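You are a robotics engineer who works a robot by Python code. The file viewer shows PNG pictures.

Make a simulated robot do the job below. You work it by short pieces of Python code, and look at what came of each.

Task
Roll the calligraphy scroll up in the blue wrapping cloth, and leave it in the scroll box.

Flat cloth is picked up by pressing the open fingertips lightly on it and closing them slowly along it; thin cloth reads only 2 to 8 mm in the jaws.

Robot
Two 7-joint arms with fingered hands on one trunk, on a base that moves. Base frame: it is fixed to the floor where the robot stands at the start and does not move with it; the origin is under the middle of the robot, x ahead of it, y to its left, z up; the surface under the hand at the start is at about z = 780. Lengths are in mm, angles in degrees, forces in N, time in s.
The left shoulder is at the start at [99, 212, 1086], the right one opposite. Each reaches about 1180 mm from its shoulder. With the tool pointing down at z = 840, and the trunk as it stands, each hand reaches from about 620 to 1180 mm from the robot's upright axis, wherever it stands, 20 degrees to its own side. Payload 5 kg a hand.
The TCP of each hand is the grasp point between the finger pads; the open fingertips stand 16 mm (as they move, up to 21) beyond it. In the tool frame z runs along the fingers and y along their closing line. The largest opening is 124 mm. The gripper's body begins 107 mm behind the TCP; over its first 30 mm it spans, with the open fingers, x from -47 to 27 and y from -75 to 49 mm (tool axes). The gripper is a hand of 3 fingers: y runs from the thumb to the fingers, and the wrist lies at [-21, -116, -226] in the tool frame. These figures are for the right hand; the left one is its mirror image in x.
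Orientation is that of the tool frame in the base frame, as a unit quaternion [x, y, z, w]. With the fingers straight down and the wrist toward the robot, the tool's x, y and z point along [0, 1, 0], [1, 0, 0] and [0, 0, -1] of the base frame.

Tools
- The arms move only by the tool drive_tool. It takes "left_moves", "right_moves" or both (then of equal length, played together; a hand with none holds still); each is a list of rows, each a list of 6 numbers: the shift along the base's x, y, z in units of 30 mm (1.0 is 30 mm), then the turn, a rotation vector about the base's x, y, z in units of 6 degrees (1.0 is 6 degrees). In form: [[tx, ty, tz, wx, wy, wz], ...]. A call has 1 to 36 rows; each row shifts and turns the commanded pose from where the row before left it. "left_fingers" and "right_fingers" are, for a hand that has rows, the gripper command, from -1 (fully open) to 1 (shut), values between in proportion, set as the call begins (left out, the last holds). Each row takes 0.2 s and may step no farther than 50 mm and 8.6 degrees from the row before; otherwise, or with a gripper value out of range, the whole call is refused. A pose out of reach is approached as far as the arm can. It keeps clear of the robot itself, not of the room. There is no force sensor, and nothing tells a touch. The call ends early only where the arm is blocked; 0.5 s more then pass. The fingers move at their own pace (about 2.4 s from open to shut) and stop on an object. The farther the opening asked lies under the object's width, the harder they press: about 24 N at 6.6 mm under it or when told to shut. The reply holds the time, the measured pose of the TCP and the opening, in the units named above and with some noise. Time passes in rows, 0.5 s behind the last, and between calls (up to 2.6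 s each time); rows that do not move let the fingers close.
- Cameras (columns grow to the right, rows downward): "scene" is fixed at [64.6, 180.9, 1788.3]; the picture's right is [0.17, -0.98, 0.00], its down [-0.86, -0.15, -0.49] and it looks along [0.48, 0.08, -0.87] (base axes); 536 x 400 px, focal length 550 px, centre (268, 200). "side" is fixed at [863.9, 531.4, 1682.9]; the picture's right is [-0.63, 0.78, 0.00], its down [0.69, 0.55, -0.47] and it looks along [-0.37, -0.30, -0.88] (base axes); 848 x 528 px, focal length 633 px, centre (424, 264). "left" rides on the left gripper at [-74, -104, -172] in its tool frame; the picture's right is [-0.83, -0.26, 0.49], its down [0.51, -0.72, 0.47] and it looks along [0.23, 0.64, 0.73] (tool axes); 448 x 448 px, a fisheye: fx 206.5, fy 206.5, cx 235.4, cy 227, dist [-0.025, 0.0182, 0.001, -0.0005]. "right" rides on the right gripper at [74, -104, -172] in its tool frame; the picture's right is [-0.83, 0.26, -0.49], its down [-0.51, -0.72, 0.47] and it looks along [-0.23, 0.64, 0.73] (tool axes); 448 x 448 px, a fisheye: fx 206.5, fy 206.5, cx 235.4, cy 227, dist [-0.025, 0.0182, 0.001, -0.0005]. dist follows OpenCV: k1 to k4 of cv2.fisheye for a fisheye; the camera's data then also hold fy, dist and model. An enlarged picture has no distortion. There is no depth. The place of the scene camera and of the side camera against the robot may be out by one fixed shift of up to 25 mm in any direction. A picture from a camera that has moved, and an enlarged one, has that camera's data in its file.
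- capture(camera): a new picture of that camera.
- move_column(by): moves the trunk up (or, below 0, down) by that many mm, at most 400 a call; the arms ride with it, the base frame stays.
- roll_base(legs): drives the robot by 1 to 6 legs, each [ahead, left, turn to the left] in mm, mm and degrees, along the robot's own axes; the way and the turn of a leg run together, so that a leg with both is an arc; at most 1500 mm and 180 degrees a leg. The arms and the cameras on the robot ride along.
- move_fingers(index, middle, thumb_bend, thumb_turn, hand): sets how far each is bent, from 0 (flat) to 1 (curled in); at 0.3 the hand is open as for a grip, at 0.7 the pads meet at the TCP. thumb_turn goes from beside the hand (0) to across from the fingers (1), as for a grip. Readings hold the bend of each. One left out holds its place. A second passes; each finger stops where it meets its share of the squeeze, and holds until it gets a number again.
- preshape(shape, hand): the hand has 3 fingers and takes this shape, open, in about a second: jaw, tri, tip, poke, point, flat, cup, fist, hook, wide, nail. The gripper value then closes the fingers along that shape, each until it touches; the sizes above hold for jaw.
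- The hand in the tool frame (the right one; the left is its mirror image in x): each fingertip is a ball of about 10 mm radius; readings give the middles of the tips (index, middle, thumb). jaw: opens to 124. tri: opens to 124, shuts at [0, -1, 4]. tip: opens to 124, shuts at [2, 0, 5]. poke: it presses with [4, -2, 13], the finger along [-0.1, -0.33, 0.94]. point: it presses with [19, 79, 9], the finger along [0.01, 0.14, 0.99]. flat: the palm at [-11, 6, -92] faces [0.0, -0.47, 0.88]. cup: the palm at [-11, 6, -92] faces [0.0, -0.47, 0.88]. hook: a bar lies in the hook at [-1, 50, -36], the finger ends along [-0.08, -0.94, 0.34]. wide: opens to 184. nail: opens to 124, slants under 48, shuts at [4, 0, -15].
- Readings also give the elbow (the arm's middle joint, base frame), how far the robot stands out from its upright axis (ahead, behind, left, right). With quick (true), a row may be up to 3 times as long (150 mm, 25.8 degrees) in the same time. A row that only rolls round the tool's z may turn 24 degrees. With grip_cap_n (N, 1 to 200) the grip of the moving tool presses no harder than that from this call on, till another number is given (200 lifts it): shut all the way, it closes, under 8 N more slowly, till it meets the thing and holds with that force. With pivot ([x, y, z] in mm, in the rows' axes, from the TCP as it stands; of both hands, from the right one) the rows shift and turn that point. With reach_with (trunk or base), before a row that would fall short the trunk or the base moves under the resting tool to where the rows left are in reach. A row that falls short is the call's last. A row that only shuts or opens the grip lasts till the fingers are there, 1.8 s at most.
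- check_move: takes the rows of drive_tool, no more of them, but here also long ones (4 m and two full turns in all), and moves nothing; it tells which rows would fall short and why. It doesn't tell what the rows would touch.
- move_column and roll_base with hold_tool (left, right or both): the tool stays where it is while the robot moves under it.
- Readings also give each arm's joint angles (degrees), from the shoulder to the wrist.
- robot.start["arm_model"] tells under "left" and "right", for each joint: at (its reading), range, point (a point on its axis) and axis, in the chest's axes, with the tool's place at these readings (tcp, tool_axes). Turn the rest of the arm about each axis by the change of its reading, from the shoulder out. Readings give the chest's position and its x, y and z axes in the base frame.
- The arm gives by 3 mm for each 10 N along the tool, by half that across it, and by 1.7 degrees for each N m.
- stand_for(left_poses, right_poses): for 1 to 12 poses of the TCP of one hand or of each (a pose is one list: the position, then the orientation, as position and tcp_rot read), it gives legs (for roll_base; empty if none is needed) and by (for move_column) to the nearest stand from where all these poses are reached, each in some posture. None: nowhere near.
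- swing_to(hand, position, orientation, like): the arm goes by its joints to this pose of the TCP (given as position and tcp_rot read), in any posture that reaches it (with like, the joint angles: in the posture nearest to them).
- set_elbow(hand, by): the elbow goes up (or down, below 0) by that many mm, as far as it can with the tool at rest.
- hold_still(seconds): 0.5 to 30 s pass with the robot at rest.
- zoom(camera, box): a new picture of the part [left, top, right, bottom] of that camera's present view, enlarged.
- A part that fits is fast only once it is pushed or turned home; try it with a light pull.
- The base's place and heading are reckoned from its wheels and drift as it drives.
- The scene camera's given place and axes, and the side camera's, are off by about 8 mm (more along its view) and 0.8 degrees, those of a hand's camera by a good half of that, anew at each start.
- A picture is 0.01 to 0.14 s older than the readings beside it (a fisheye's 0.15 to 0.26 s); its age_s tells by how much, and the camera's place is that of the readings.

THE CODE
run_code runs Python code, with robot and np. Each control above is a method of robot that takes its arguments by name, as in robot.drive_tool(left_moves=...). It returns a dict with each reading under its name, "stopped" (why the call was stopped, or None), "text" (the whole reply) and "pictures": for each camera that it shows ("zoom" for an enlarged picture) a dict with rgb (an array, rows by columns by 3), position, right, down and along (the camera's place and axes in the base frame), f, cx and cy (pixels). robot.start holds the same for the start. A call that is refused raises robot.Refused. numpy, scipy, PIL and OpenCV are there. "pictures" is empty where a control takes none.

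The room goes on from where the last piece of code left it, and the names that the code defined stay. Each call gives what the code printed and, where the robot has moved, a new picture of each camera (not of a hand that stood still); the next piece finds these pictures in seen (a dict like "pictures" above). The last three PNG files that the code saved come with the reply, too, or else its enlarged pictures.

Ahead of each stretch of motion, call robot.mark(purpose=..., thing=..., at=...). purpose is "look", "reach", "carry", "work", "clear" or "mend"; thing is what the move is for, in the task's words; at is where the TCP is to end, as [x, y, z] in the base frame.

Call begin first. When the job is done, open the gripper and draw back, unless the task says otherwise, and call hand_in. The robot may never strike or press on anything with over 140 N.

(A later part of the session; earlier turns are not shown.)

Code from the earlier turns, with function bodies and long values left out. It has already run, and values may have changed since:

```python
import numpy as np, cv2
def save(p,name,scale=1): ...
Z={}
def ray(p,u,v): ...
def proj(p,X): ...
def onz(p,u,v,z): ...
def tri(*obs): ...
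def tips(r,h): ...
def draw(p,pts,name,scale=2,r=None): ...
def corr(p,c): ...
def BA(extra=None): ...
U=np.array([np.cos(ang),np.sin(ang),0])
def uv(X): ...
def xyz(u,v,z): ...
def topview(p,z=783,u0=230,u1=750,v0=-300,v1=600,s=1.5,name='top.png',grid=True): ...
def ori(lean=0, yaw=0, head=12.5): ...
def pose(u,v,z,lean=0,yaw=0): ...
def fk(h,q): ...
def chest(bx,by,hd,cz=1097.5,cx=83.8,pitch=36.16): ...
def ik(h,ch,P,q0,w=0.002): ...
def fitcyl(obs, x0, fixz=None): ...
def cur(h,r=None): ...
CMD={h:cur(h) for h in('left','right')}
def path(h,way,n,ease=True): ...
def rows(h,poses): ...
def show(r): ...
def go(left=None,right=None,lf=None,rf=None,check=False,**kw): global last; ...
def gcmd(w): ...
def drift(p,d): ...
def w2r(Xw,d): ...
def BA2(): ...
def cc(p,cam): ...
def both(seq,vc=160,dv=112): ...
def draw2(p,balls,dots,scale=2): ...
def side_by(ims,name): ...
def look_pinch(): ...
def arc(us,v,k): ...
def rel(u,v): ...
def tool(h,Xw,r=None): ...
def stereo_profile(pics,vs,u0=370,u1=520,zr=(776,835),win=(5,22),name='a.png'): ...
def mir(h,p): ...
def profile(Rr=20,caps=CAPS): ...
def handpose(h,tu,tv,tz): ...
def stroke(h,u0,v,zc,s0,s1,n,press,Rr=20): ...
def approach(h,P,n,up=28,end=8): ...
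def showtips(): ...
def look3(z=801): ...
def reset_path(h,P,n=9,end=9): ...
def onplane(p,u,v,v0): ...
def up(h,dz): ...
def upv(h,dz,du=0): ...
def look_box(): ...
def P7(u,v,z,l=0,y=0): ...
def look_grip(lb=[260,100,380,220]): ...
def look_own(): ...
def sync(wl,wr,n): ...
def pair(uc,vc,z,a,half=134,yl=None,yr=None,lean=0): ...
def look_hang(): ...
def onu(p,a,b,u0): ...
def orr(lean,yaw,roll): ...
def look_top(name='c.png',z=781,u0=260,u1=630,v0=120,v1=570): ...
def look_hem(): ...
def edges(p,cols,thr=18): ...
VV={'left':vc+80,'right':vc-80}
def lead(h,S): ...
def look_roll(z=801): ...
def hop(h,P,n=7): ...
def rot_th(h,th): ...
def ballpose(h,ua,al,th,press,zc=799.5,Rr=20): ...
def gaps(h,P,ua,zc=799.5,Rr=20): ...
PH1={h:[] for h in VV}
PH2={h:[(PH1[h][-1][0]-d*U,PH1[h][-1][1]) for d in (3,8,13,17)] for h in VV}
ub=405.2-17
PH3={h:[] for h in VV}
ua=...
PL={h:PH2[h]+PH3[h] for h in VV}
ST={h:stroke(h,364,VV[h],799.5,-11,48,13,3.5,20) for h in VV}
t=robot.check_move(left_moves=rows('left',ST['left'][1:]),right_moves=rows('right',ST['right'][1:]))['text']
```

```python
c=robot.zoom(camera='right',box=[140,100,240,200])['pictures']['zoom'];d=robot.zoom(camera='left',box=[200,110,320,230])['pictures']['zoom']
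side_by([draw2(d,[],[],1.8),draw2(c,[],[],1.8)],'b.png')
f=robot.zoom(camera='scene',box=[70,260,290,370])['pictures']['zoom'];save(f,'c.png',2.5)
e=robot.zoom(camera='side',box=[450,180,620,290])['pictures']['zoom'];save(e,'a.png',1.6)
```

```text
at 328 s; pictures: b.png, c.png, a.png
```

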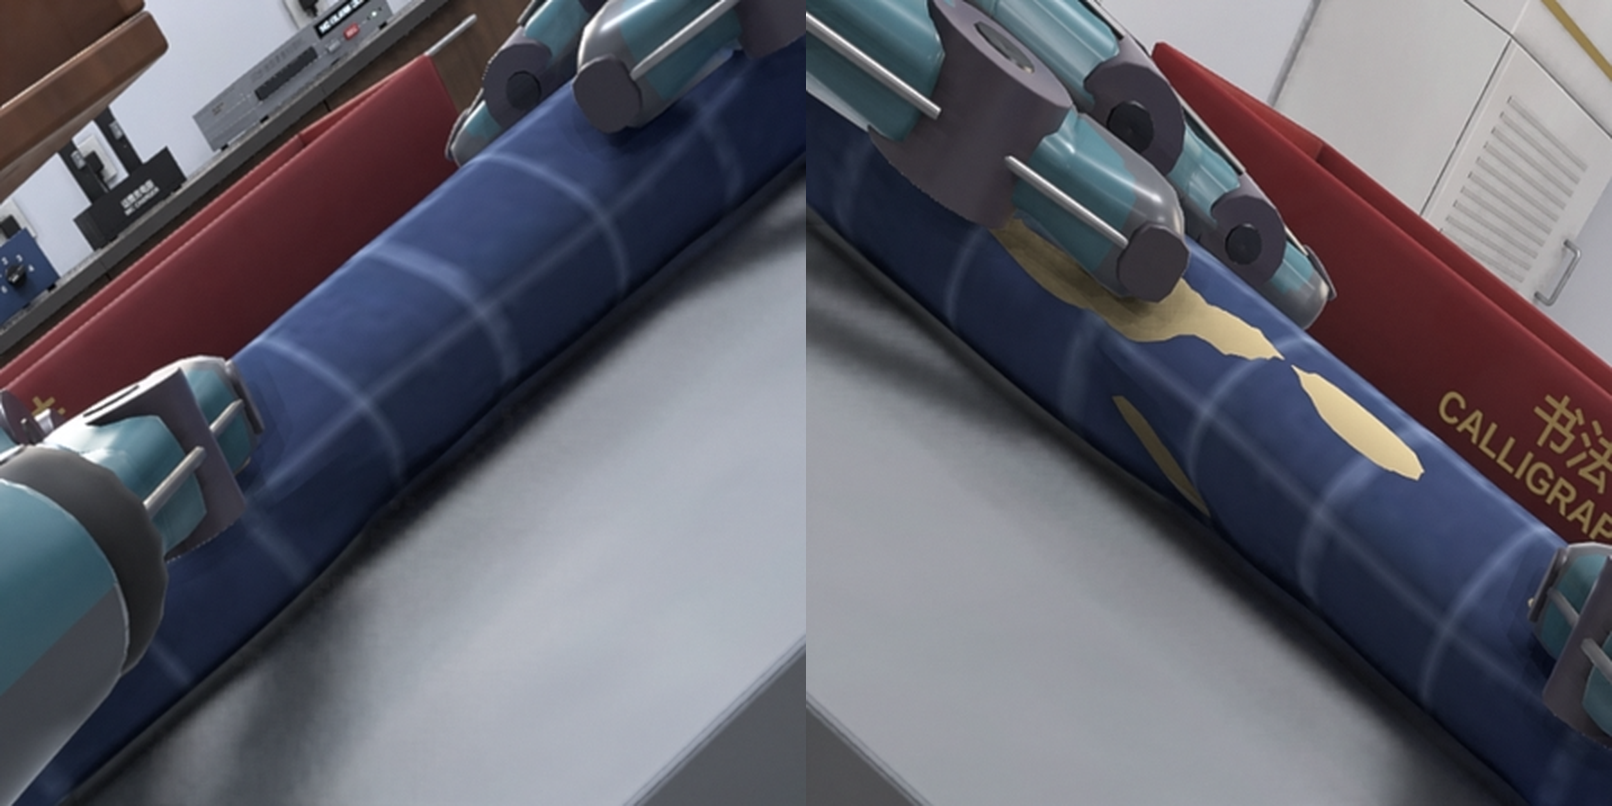

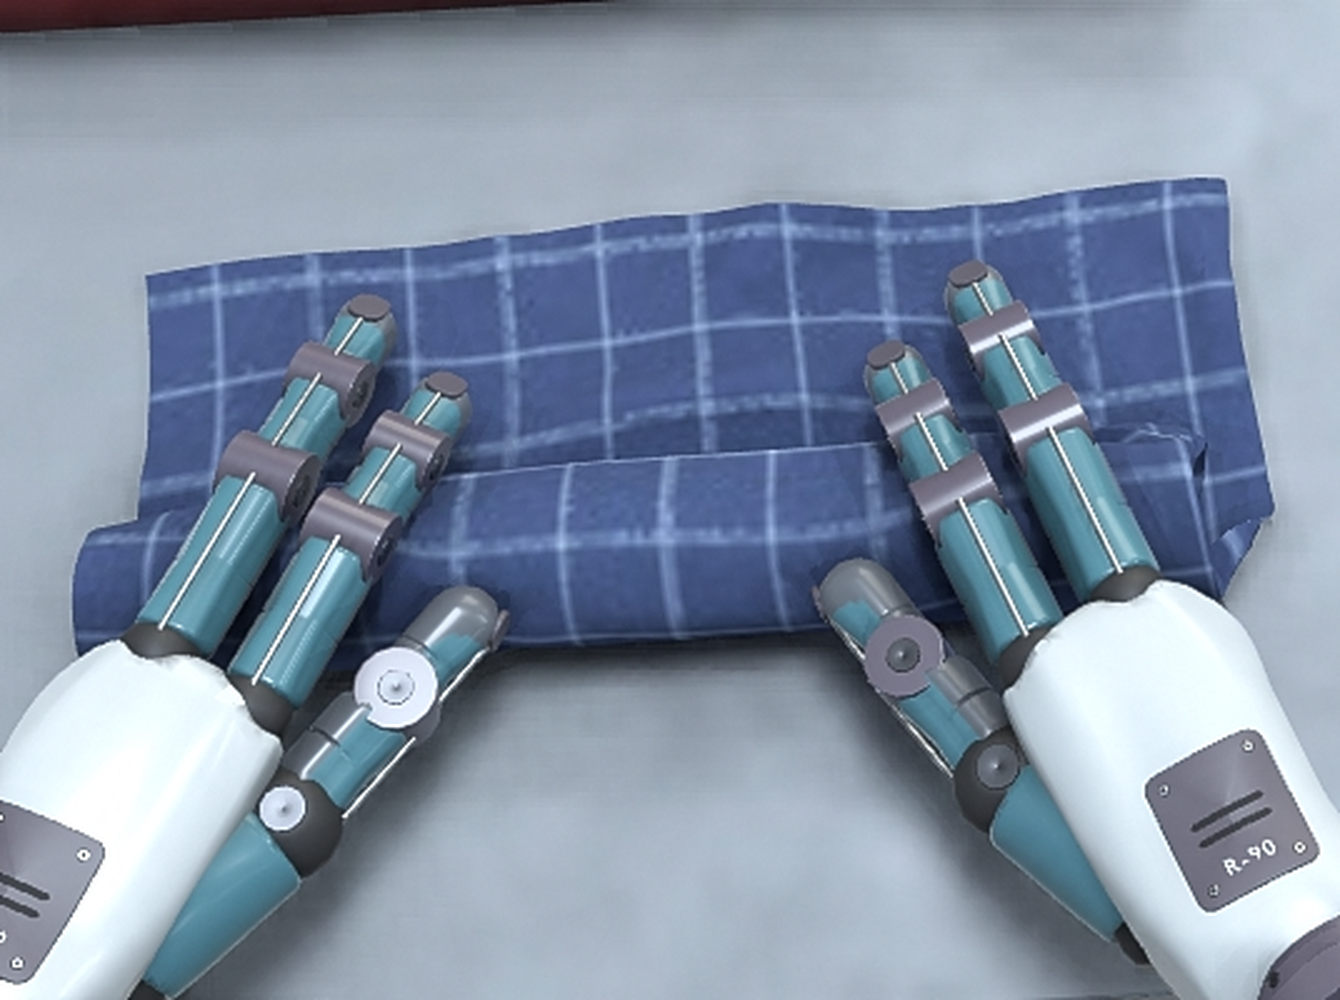

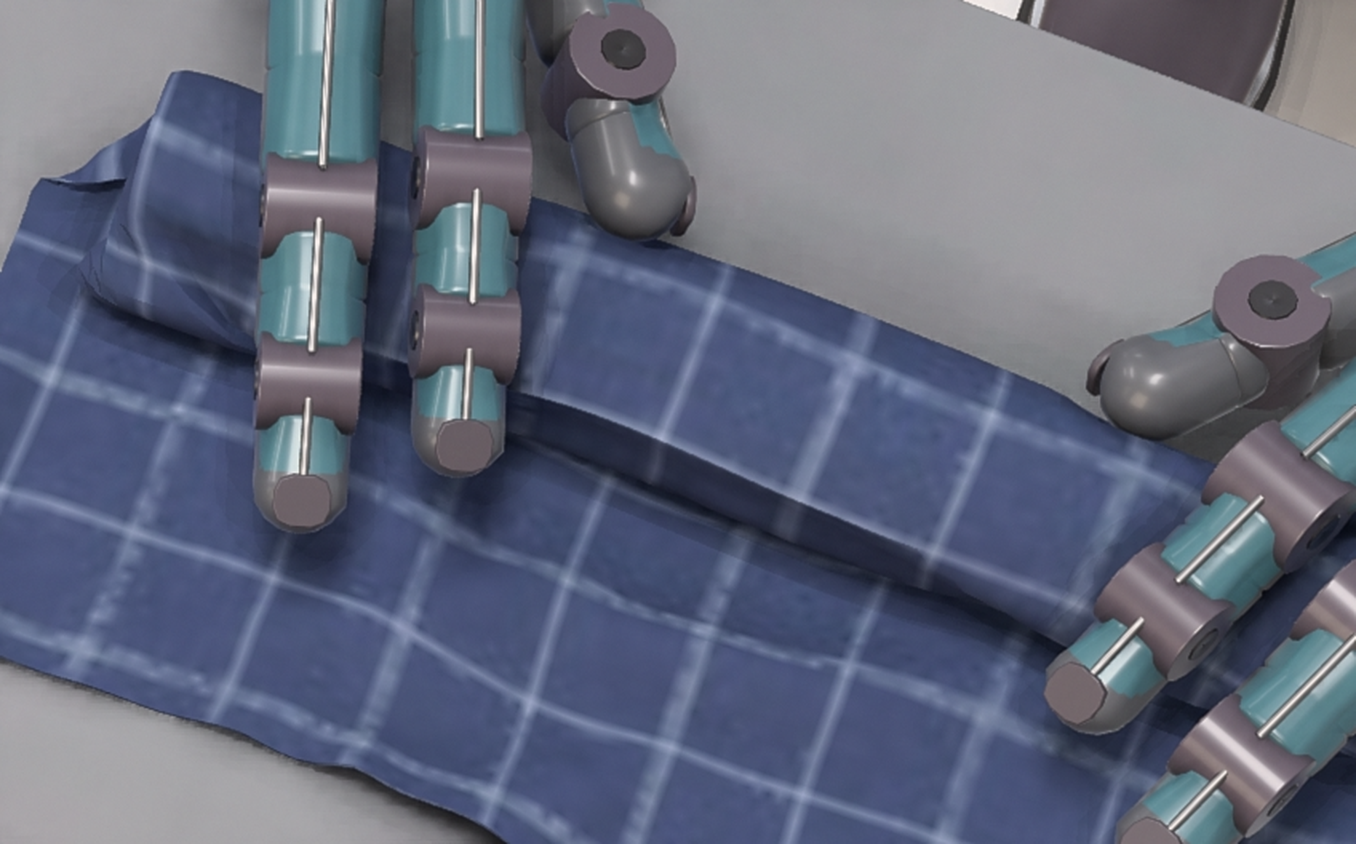

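```python
ST={h:stroke(h,411,VV[h],800,-13,48,15,5,20) for h in VV}
RP={h:reset_path(h,ST[h][0],n=9,end=10) for h in VV}
t=robot.check_move(left_moves=rows('left',RP['left']+ST['left']),right_moves=rows('right',RP['right']+ST['right']))['text'];print(t)
if t.startswith('every row'):
    robot.mark(purpose='work',thing='calligraphy scroll in the cloth',at=[float(x) for x in ST['right'][-1][0]])
    go(RP['left'],RP['right']);showtips()
    Z['f13']=look_roll()
```

```text
every row is in reach
left fingertips at the last pose, as now bent (base frame): [[411.0, 463.0, 809.0], [431.0, 491.0, 808.0], [350.0, 436.0, 816.0]]
right fingertips at the last pose, as now bent (base frame): [[442.0, 331.0, 810.0], [471.0, 314.0, 808.0], [376.0, 328.0, 817.0]]
t 330.8 stopped None
left uvz [300.7 412.6 762.9] cmd [300.5 416.1 763.6] rot [ -4.  -21.9 -21.7] w 119.0 bend [0.0, 0.0, 0.32, 0.0] q [-43.0, 109.2, 52.8, 135.0, 5.8, -40.8, 87.2]
right uvz [300.7 173.8 761.4] cmd [300.5 175.9 763.6] rot [  4.2 -21.6  21.7] w 0.0 bend [0.0, 0.0, 0.7, 0.0] q [130.9, 46.2, -120.0, 134.8, 8.0, -61.8, 98.6]
left tips [[385.9, 360.7, 835.2], [410.1, 384.2, 834.9], [321.0, 348.7, 842.1]] [[-15.9, 118.4, -29.9], [14.9, 130.9, -24.4], [-51.3, 69.5, -57.5]]
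right tips [[387.6, 226.0, 833.4], [410.4, 202.6, 832.7], [321.0, 237.3, 841.5]] [[16.0, 119.7, -29.5], [-14.2, 131.0, -24.3], [51.4, 69.3, -58.5]]
at 331 s; pictures: scene, right, left, side, c.png, b.png, a.png
```

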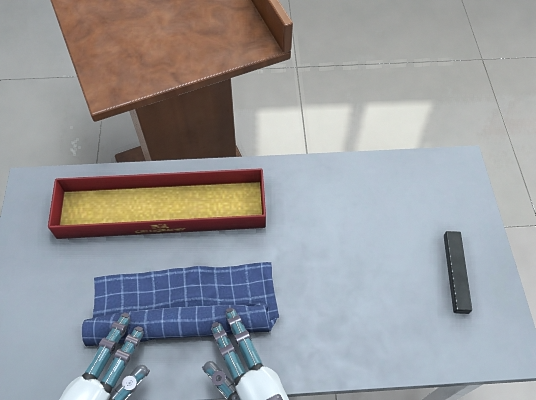

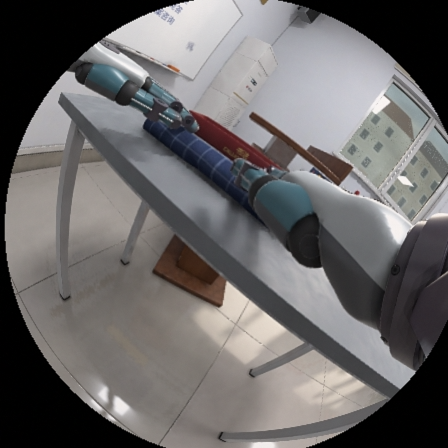

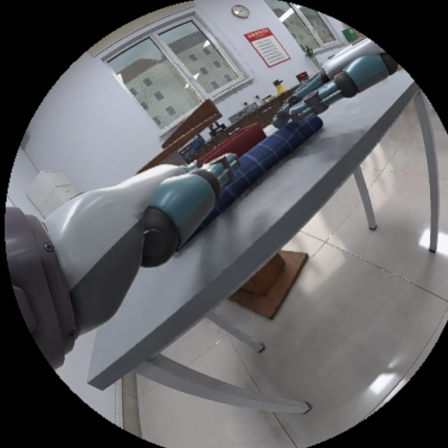

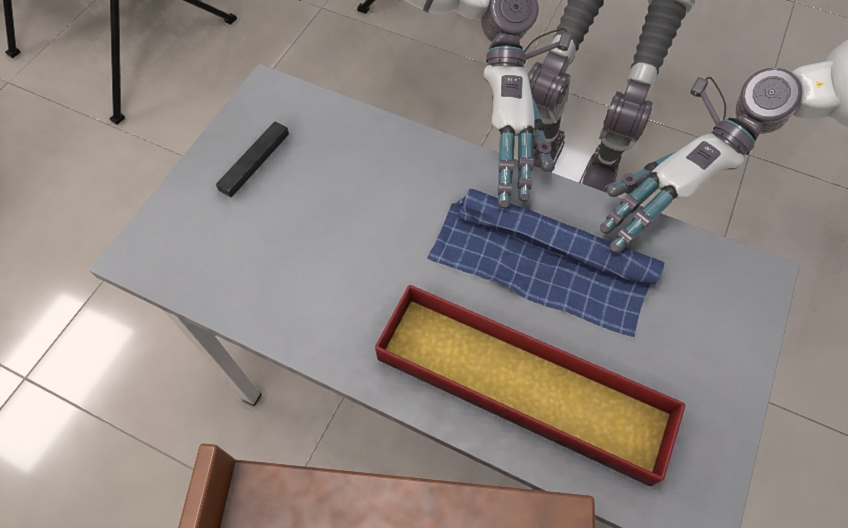

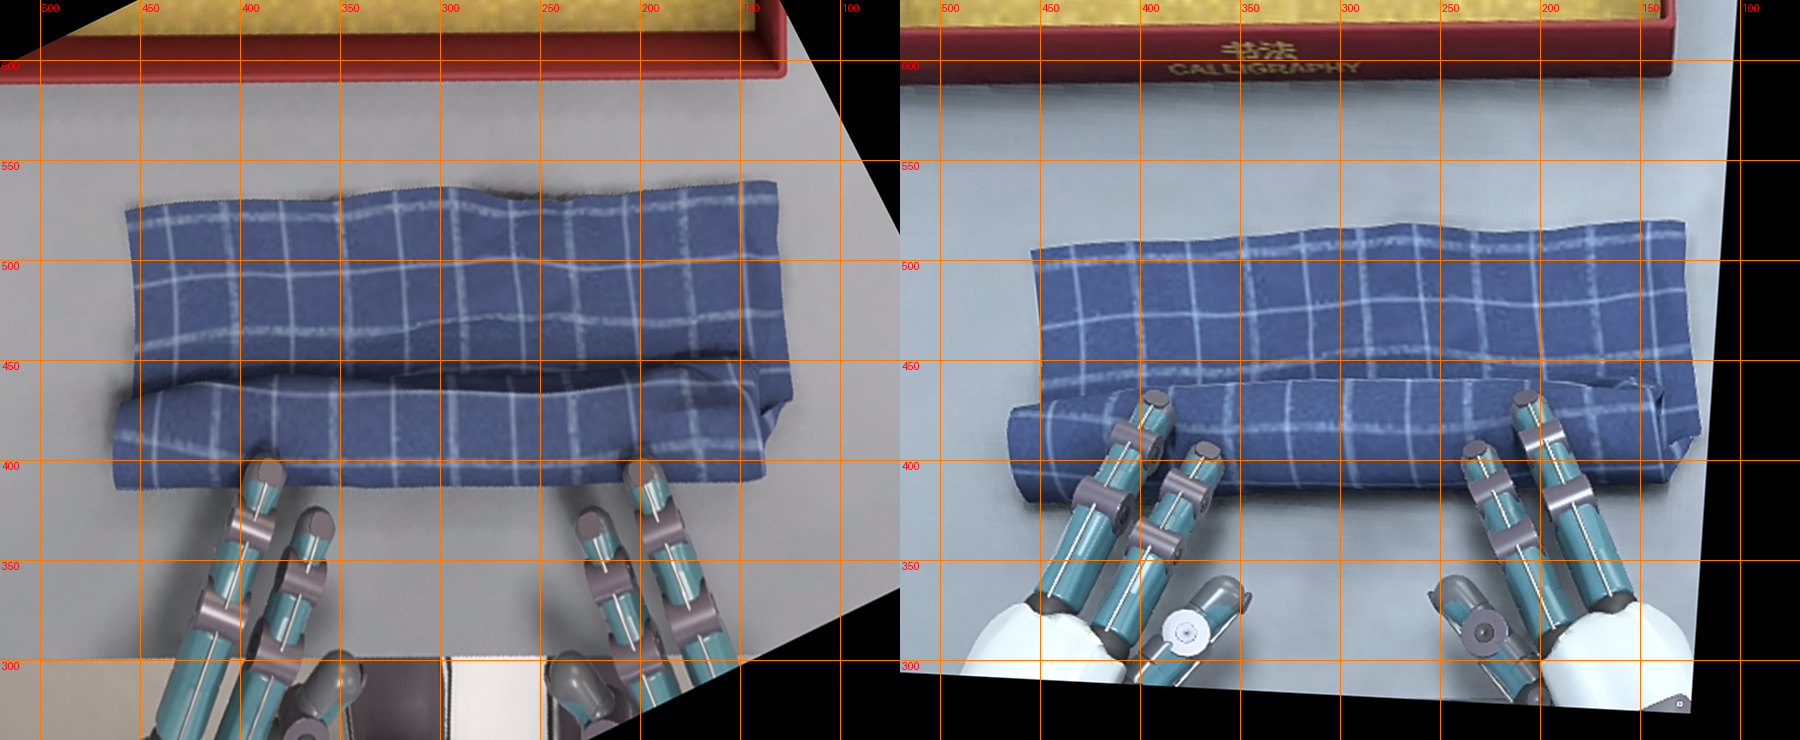

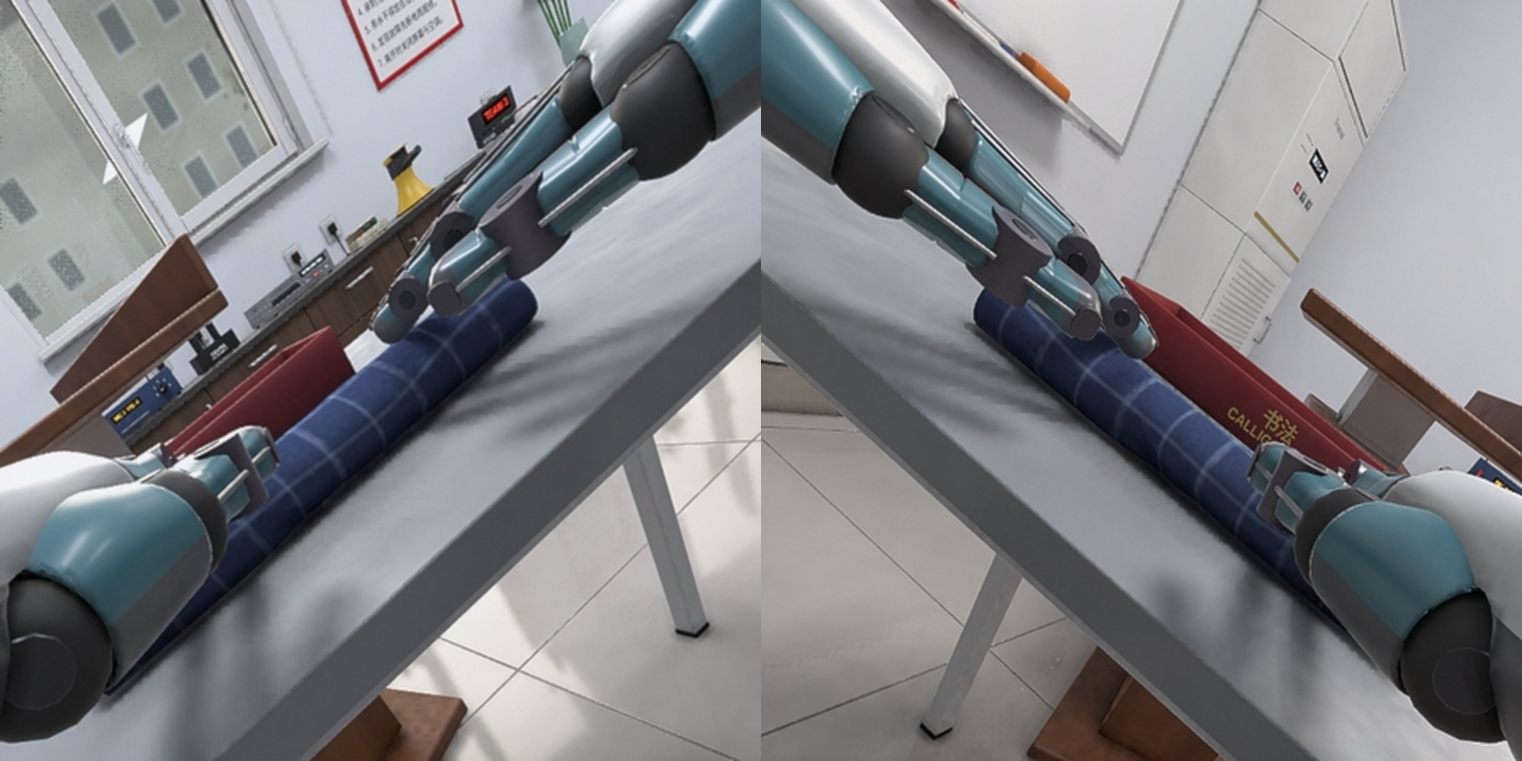

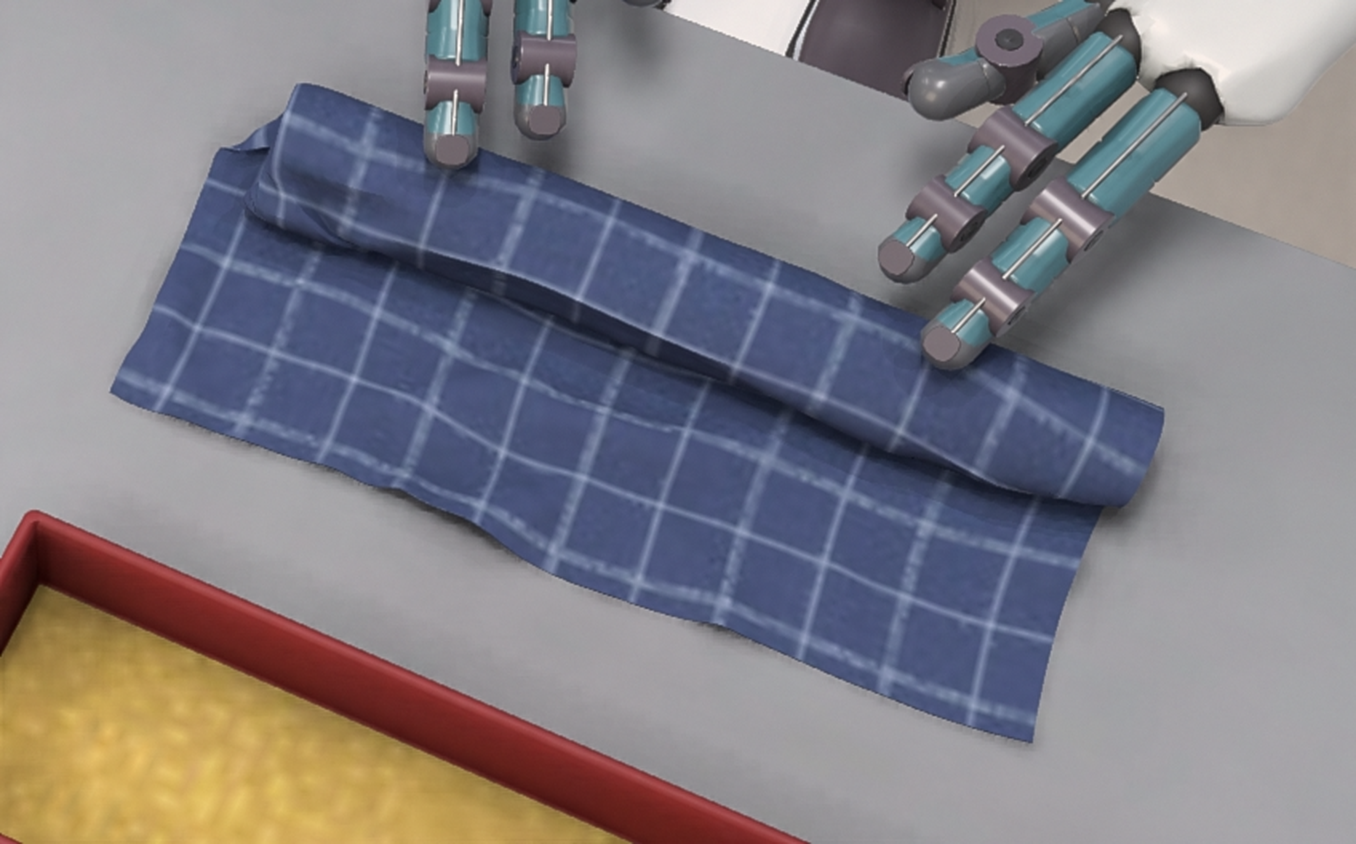

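```python
robot.mark(purpose="work", thing="roll the scroll up in the blue wrapping cloth", at=[float(x) for x in ST['right'][-1][0]])
r=go(lead('left',ST['left']),lead('right',ST['right']))
showtips()
look_roll()
```

```text
t 334.8 stopped None
left uvz [417.5 413.6 741.8] cmd [417.  416.1 737.5] rot [ -4.5 -22.6 -21.6] w 0.0 bend [0.0, 0.0, 0.32, 0.0] q [-46.2, 119.2, 55.8, 118.1, 5.6, -32.4, 92.0]
right uvz [416.6 175.9 742.4] cmd [417.  175.9 737.5] rot [  4.5 -22.5  21.6] w 0.0 bend [0.0, 0.0, 0.7, 0.0] q [130.2, 41.9, -119.4, 118.0, 9.2, -49.0, 98.1]
left tips [[501.6, 361.7, 816.9], [527.4, 386.0, 814.3], [437.0, 350.6, 821.9]] [[-16.9, 118.9, -31.2], [15.3, 131.6, -23.1], [-51.3, 69.5, -57.5]]
right tips [[501.3, 227.5, 818.5], [526.4, 202.6, 815.3], [435.8, 238.8, 823.3]] [[16.4, 119.6, -32.3], [-16.1, 131.3, -24.0], [51.4, 69.3, -58.5]]
at 337 s; pictures: scene, right, left, side, c.png, b.png, a.png
```

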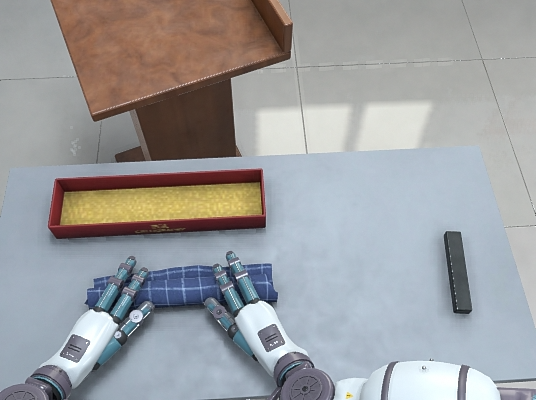

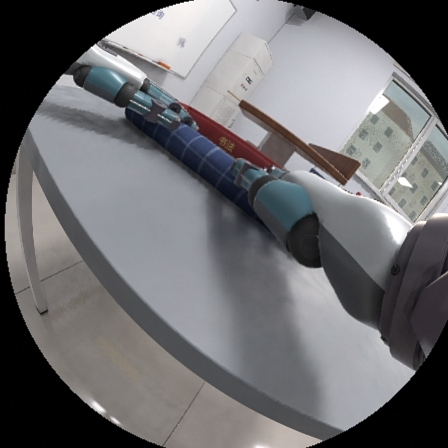

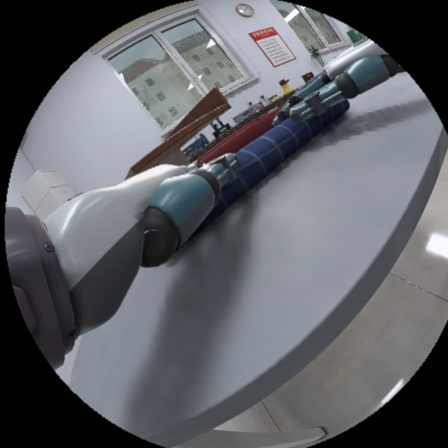

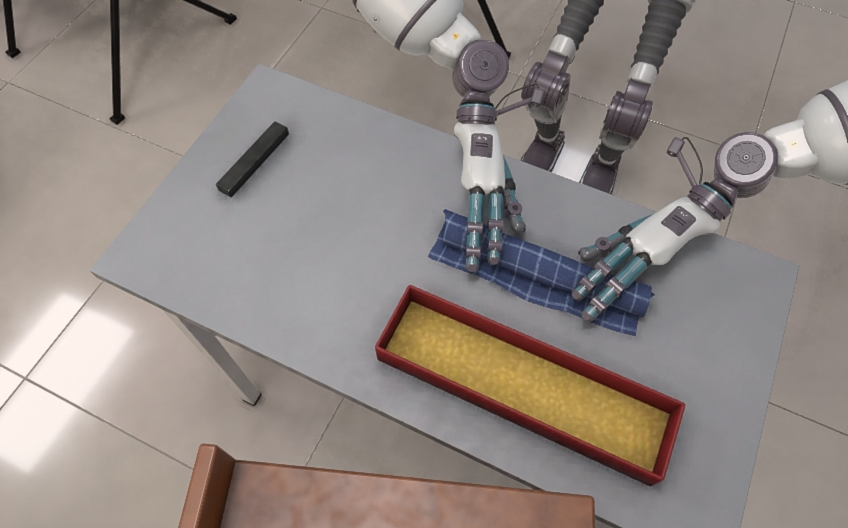

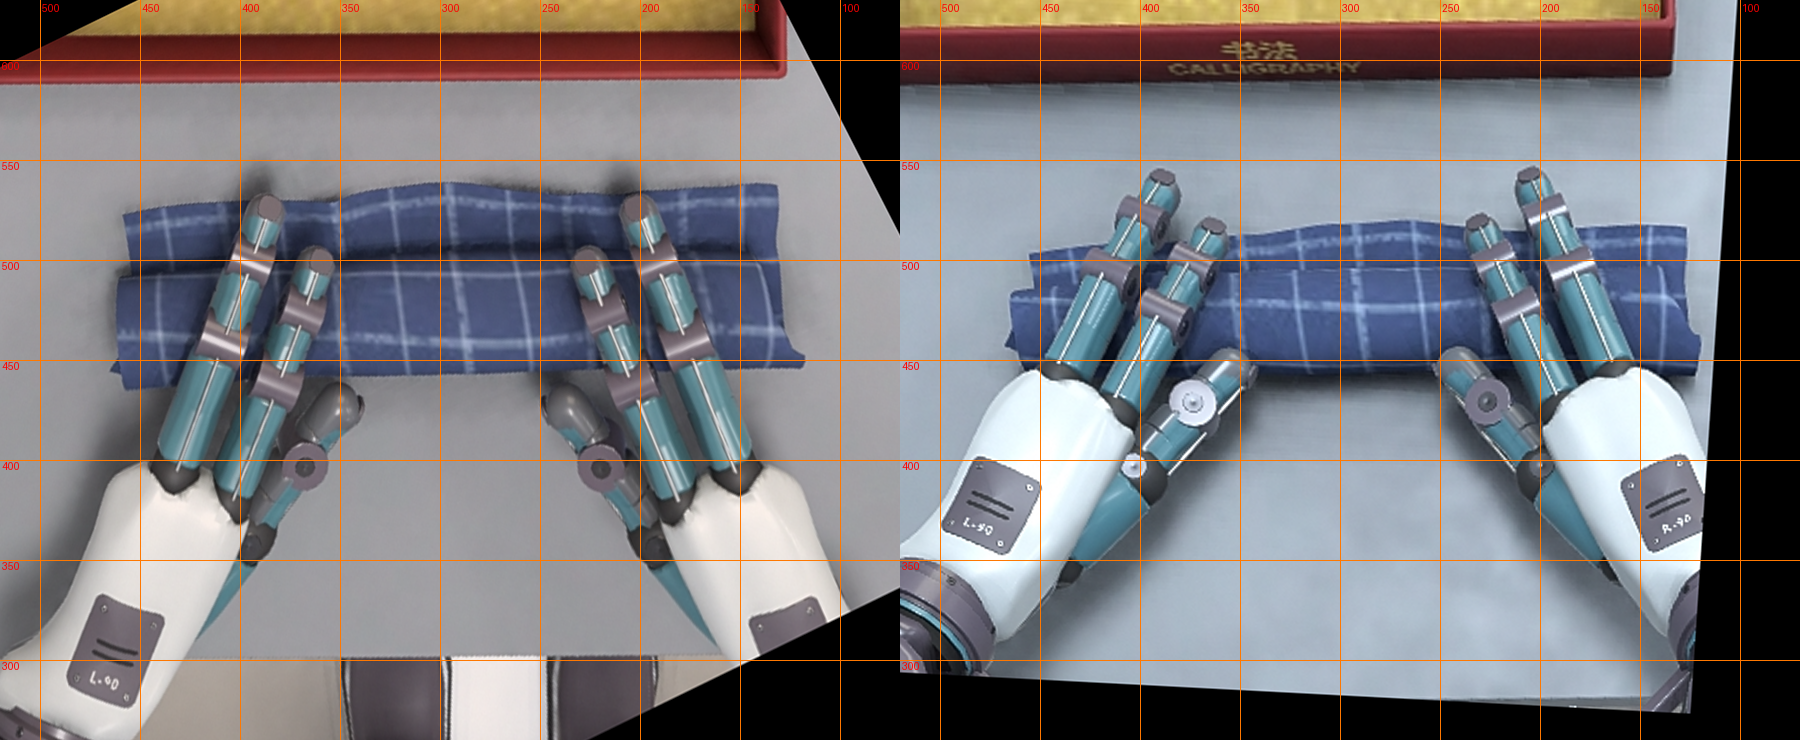

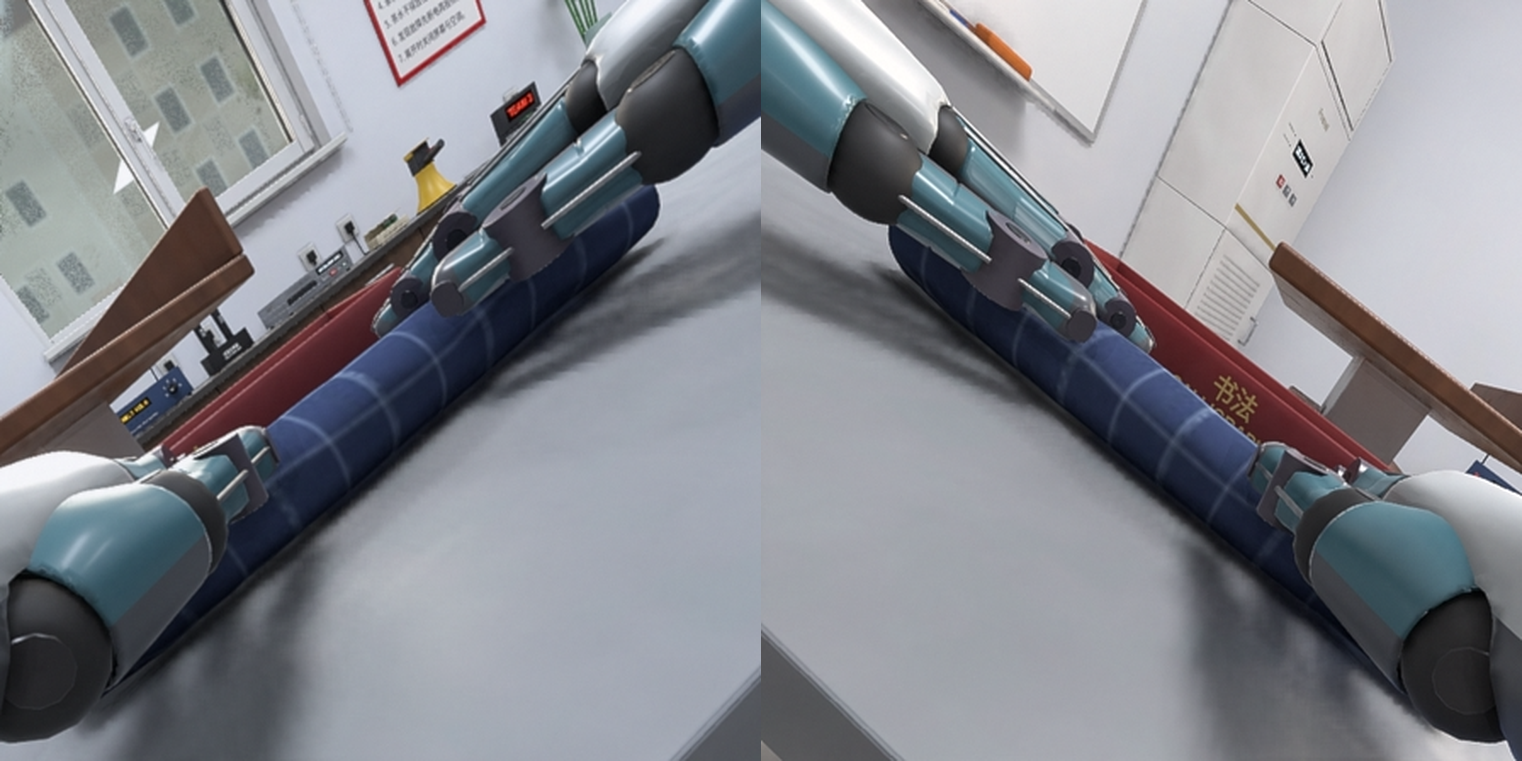

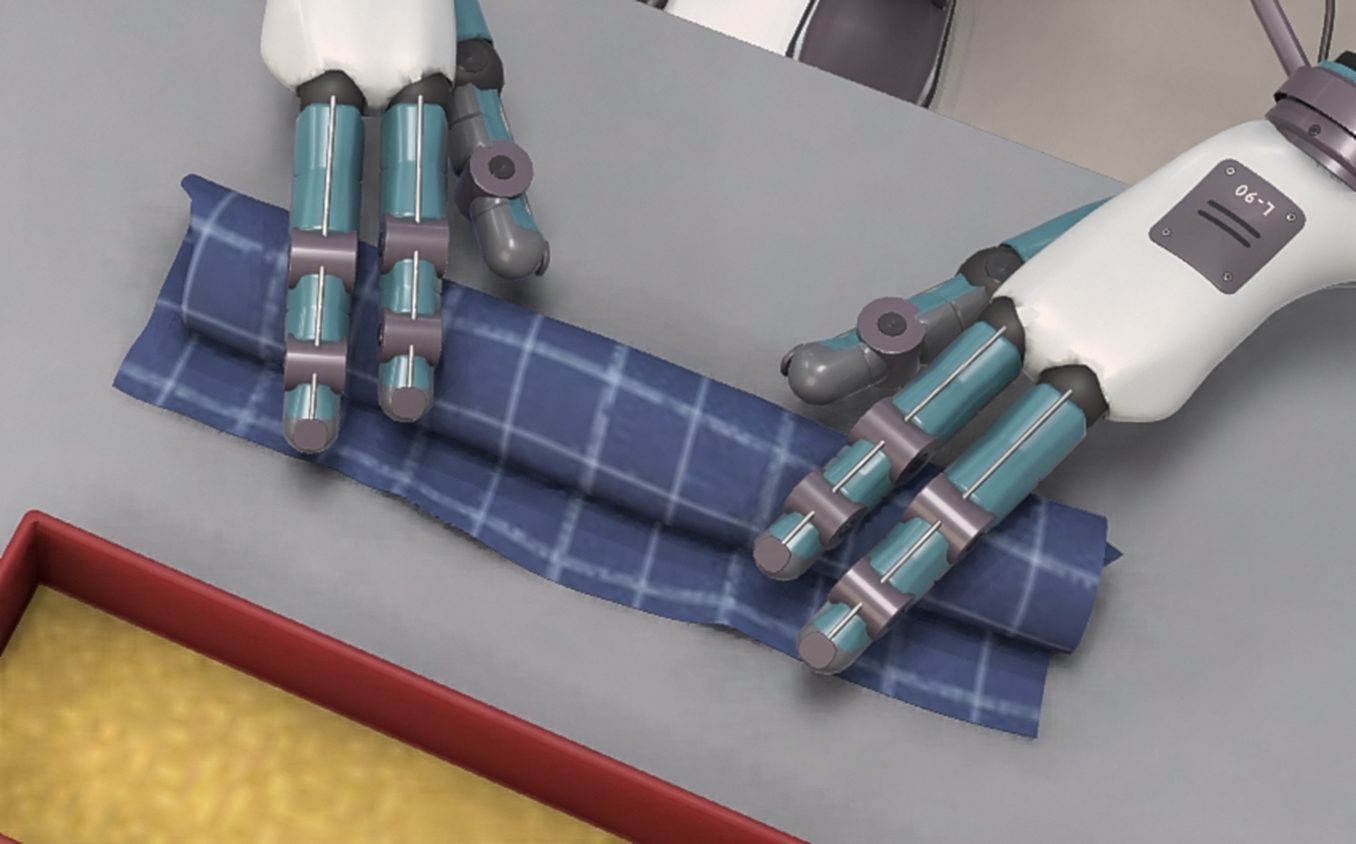

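```python
import inspect
z1=robot.zoom(camera='side',box=[590,260,690,350])['pictures']['zoom']
z2=robot.zoom(camera='side',box=[410,190,510,280])['pictures']['zoom']
z3=robot.zoom(camera='scene',box=[230,245,310,320])['pictures']['zoom']
from PIL import Image
Image.fromarray(z1['rgb']).save('a.png');Image.fromarray(z2['rgb']).save('b.png');Image.fromarray(z3['rgb']).save('c.png')
```

```text
at 340 s; pictures: a.png, b.png, c.png
```

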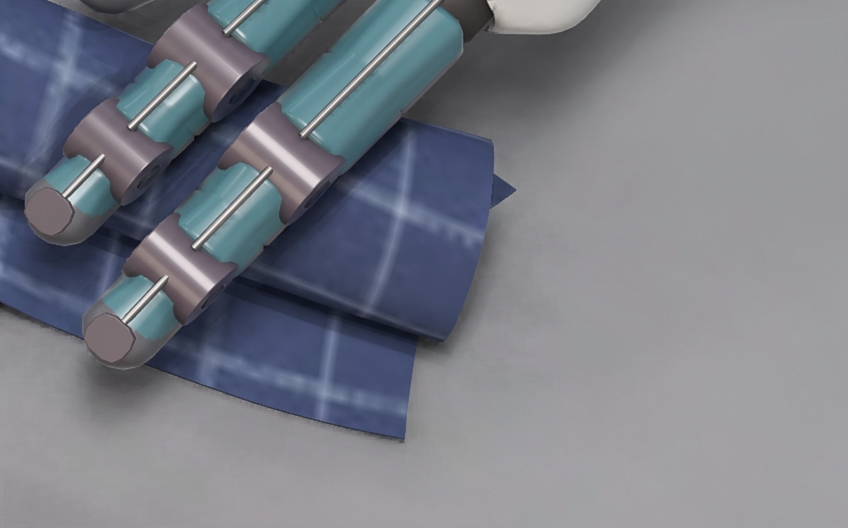

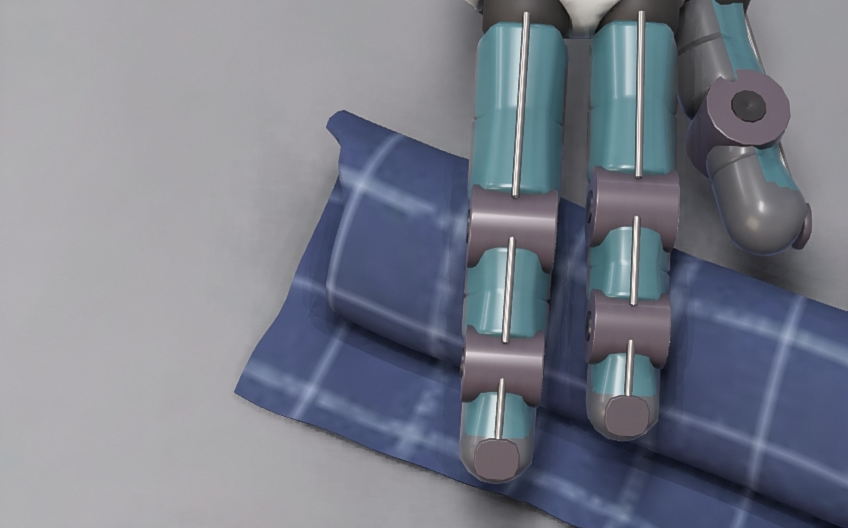

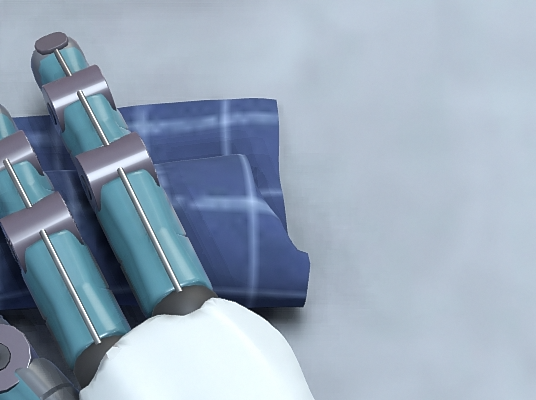

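```python
U0={'left':465,'right':467}
ST={h:stroke(h,U0[h],VV[h],800,-13,46,15,5,20) for h in ('left','right')}
RP={h:reset_path(h,ST[h][0],9,9) for h in ST}
L=RP['left']+lead('left',ST['left']); Rr_=RP['right']+lead('right',ST['right'])
print(len(L),[np.round(uv(ST[h][-1][0]),1) for h in ST],[np.round(uv(ST[h][0][0]),1) for h in ST])
robot.mark(purpose="work", thing="roll the scroll up in the blue wrapping cloth", at=[float(x) for x in ST['right'][-1][0]])
r=go(RP['left'],RP['right'])
showtips()
a,b=look_top(z=801)
```

```text
27 [array([467.4, 416.1, 738.6]), array([469.4, 175.9, 738.6])] [array([354.5, 416.1, 753.6]), array([356.5, 175.9, 753.6])]
t 342.1 stopped None
left uvz [354.4 414.1 760.6] cmd [354.5 416.1 762.6] rot [ -4.  -21.8 -21.7] w 0.0 bend [0.0, 0.0, 0.32, 0.0] q [-41.6, 113.9, 52.6, 127.9, 7.8, -37.0, 88.7]
right uvz [356.7 176.5 761.8] cmd [356.5 175.9 762.6] rot [  4.1 -21.6  21.5] w 0.0 bend [0.0, 0.0, 0.7, 0.0] q [132.5, 44.3, -120.0, 127.5, 10.5, -55.6, 98.0]
left tips [[439.7, 361.9, 833.7], [465.1, 385.7, 831.5], [374.8, 350.3, 839.8]] [[-16.3, 118.9, -30.7], [15.3, 131.6, -23.1], [-51.3, 69.5, -57.5]]
right tips [[442.3, 229.6, 833.9], [467.5, 203.5, 832.9], [377.1, 240.1, 841.8]] [[17.5, 118.9, -30.1], [-16.1, 131.3, -24.0], [51.4, 69.3, -58.5]]
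at 342 s; pictures: scene, right, left, side, c.png
```

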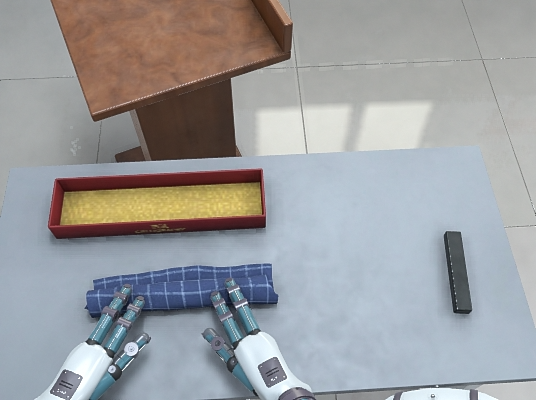

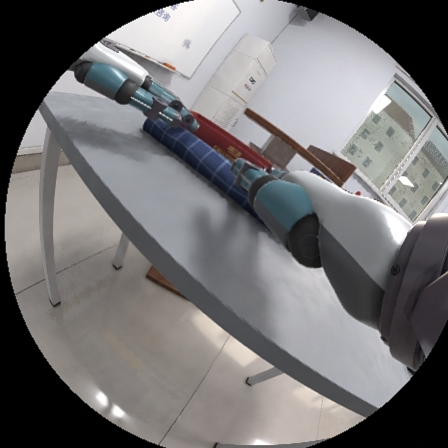

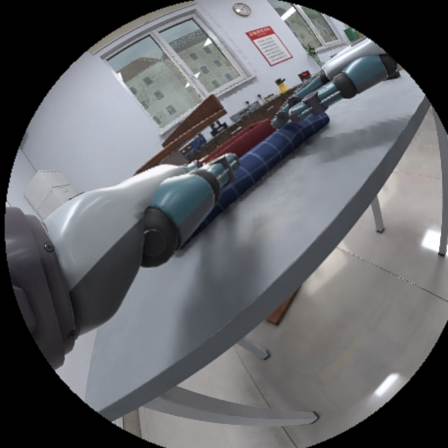

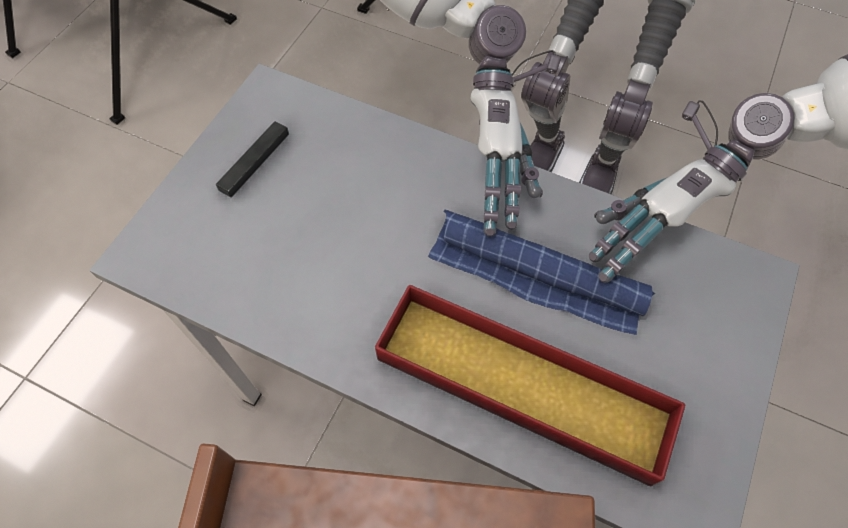

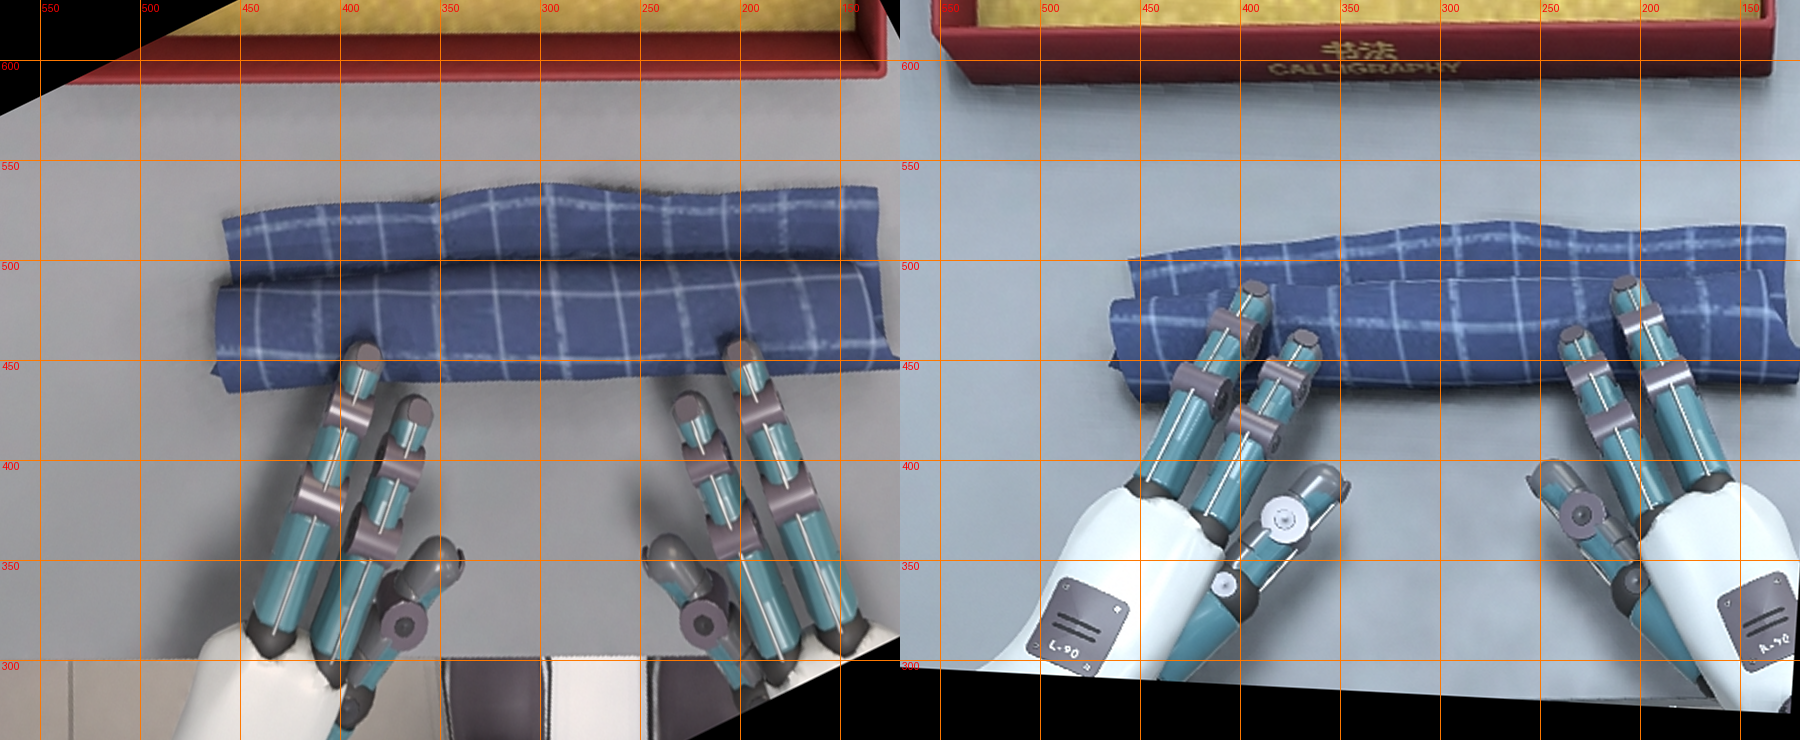

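```python
U0={'left':462.5,'right':464.5}
ST={h:stroke(h,U0[h],VV[h],800,-13,48,15,5,20) for h in ('left','right')}
print([np.round(uv(ST[h][-1][0]),1) for h in ST])
robot.mark(purpose="work", thing="roll the scroll up in the blue wrapping cloth", at=[float(x) for x in ST['right'][-1][0]])
r=go(lead('left',ST['left']),lead('right',ST['right']))
showtips()
a,b=look_top(z=801,u0=380,u1=680) if 'u0' in look_top.__code__.co_varnames else look_top(z=801)
e=robot.zoom(camera='side',box=[400,200,680,390])['pictures']['zoom'];save(e,'a.png',1.6)
c=robot.zoom(camera='right',box=[110,70,310,270])['pictures']['zoom'];d=robot.zoom(camera='left',box=[160,70,360,270])['pictures']['zoom']
side_by([draw2(d,[],[],1.7),draw2(c,[],[],1.7)],'b.png')
```

```text
[array([468.5, 416.1, 737.5]), array([470.5, 175.9, 737.5])]
t 346.1 stopped None
left uvz [471.3 413.2 741.1] cmd [468.5 416.1 737.5] rot [ -4.6 -22.7 -21.7] w 0.0 bend [0.0, 0.0, 0.32, 0.0] q [-45.2, 123.6, 55.6, 110.6, 8.3, -28.3, 92.2]
right uvz [471.5 175.6 741.3] cmd [470.5 175.9 737.5] rot [  4.7 -22.5  21.5] w 0.0 bend [0.0, 0.0, 0.7, 0.0] q [130.9, 39.3, -119.2, 110.3, 11.7, -43.4, 97.1]
left tips [[556.9, 361.4, 815.9], [580.1, 385.9, 813.9], [490.6, 350.2, 821.3]] [[-16.0, 120.1, -30.2], [15.4, 130.7, -23.6], [-51.3, 69.5, -57.5]]
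right tips [[556.6, 226.4, 818.2], [580.9, 202.1, 814.2], [490.6, 238.2, 822.5]] [[15.9, 120.1, -32.7], [-15.7, 131.0, -23.9], [51.4, 69.3, -58.5]]
at 348 s; pictures: scene, right, left, side, c.png, a.png, b.png
```

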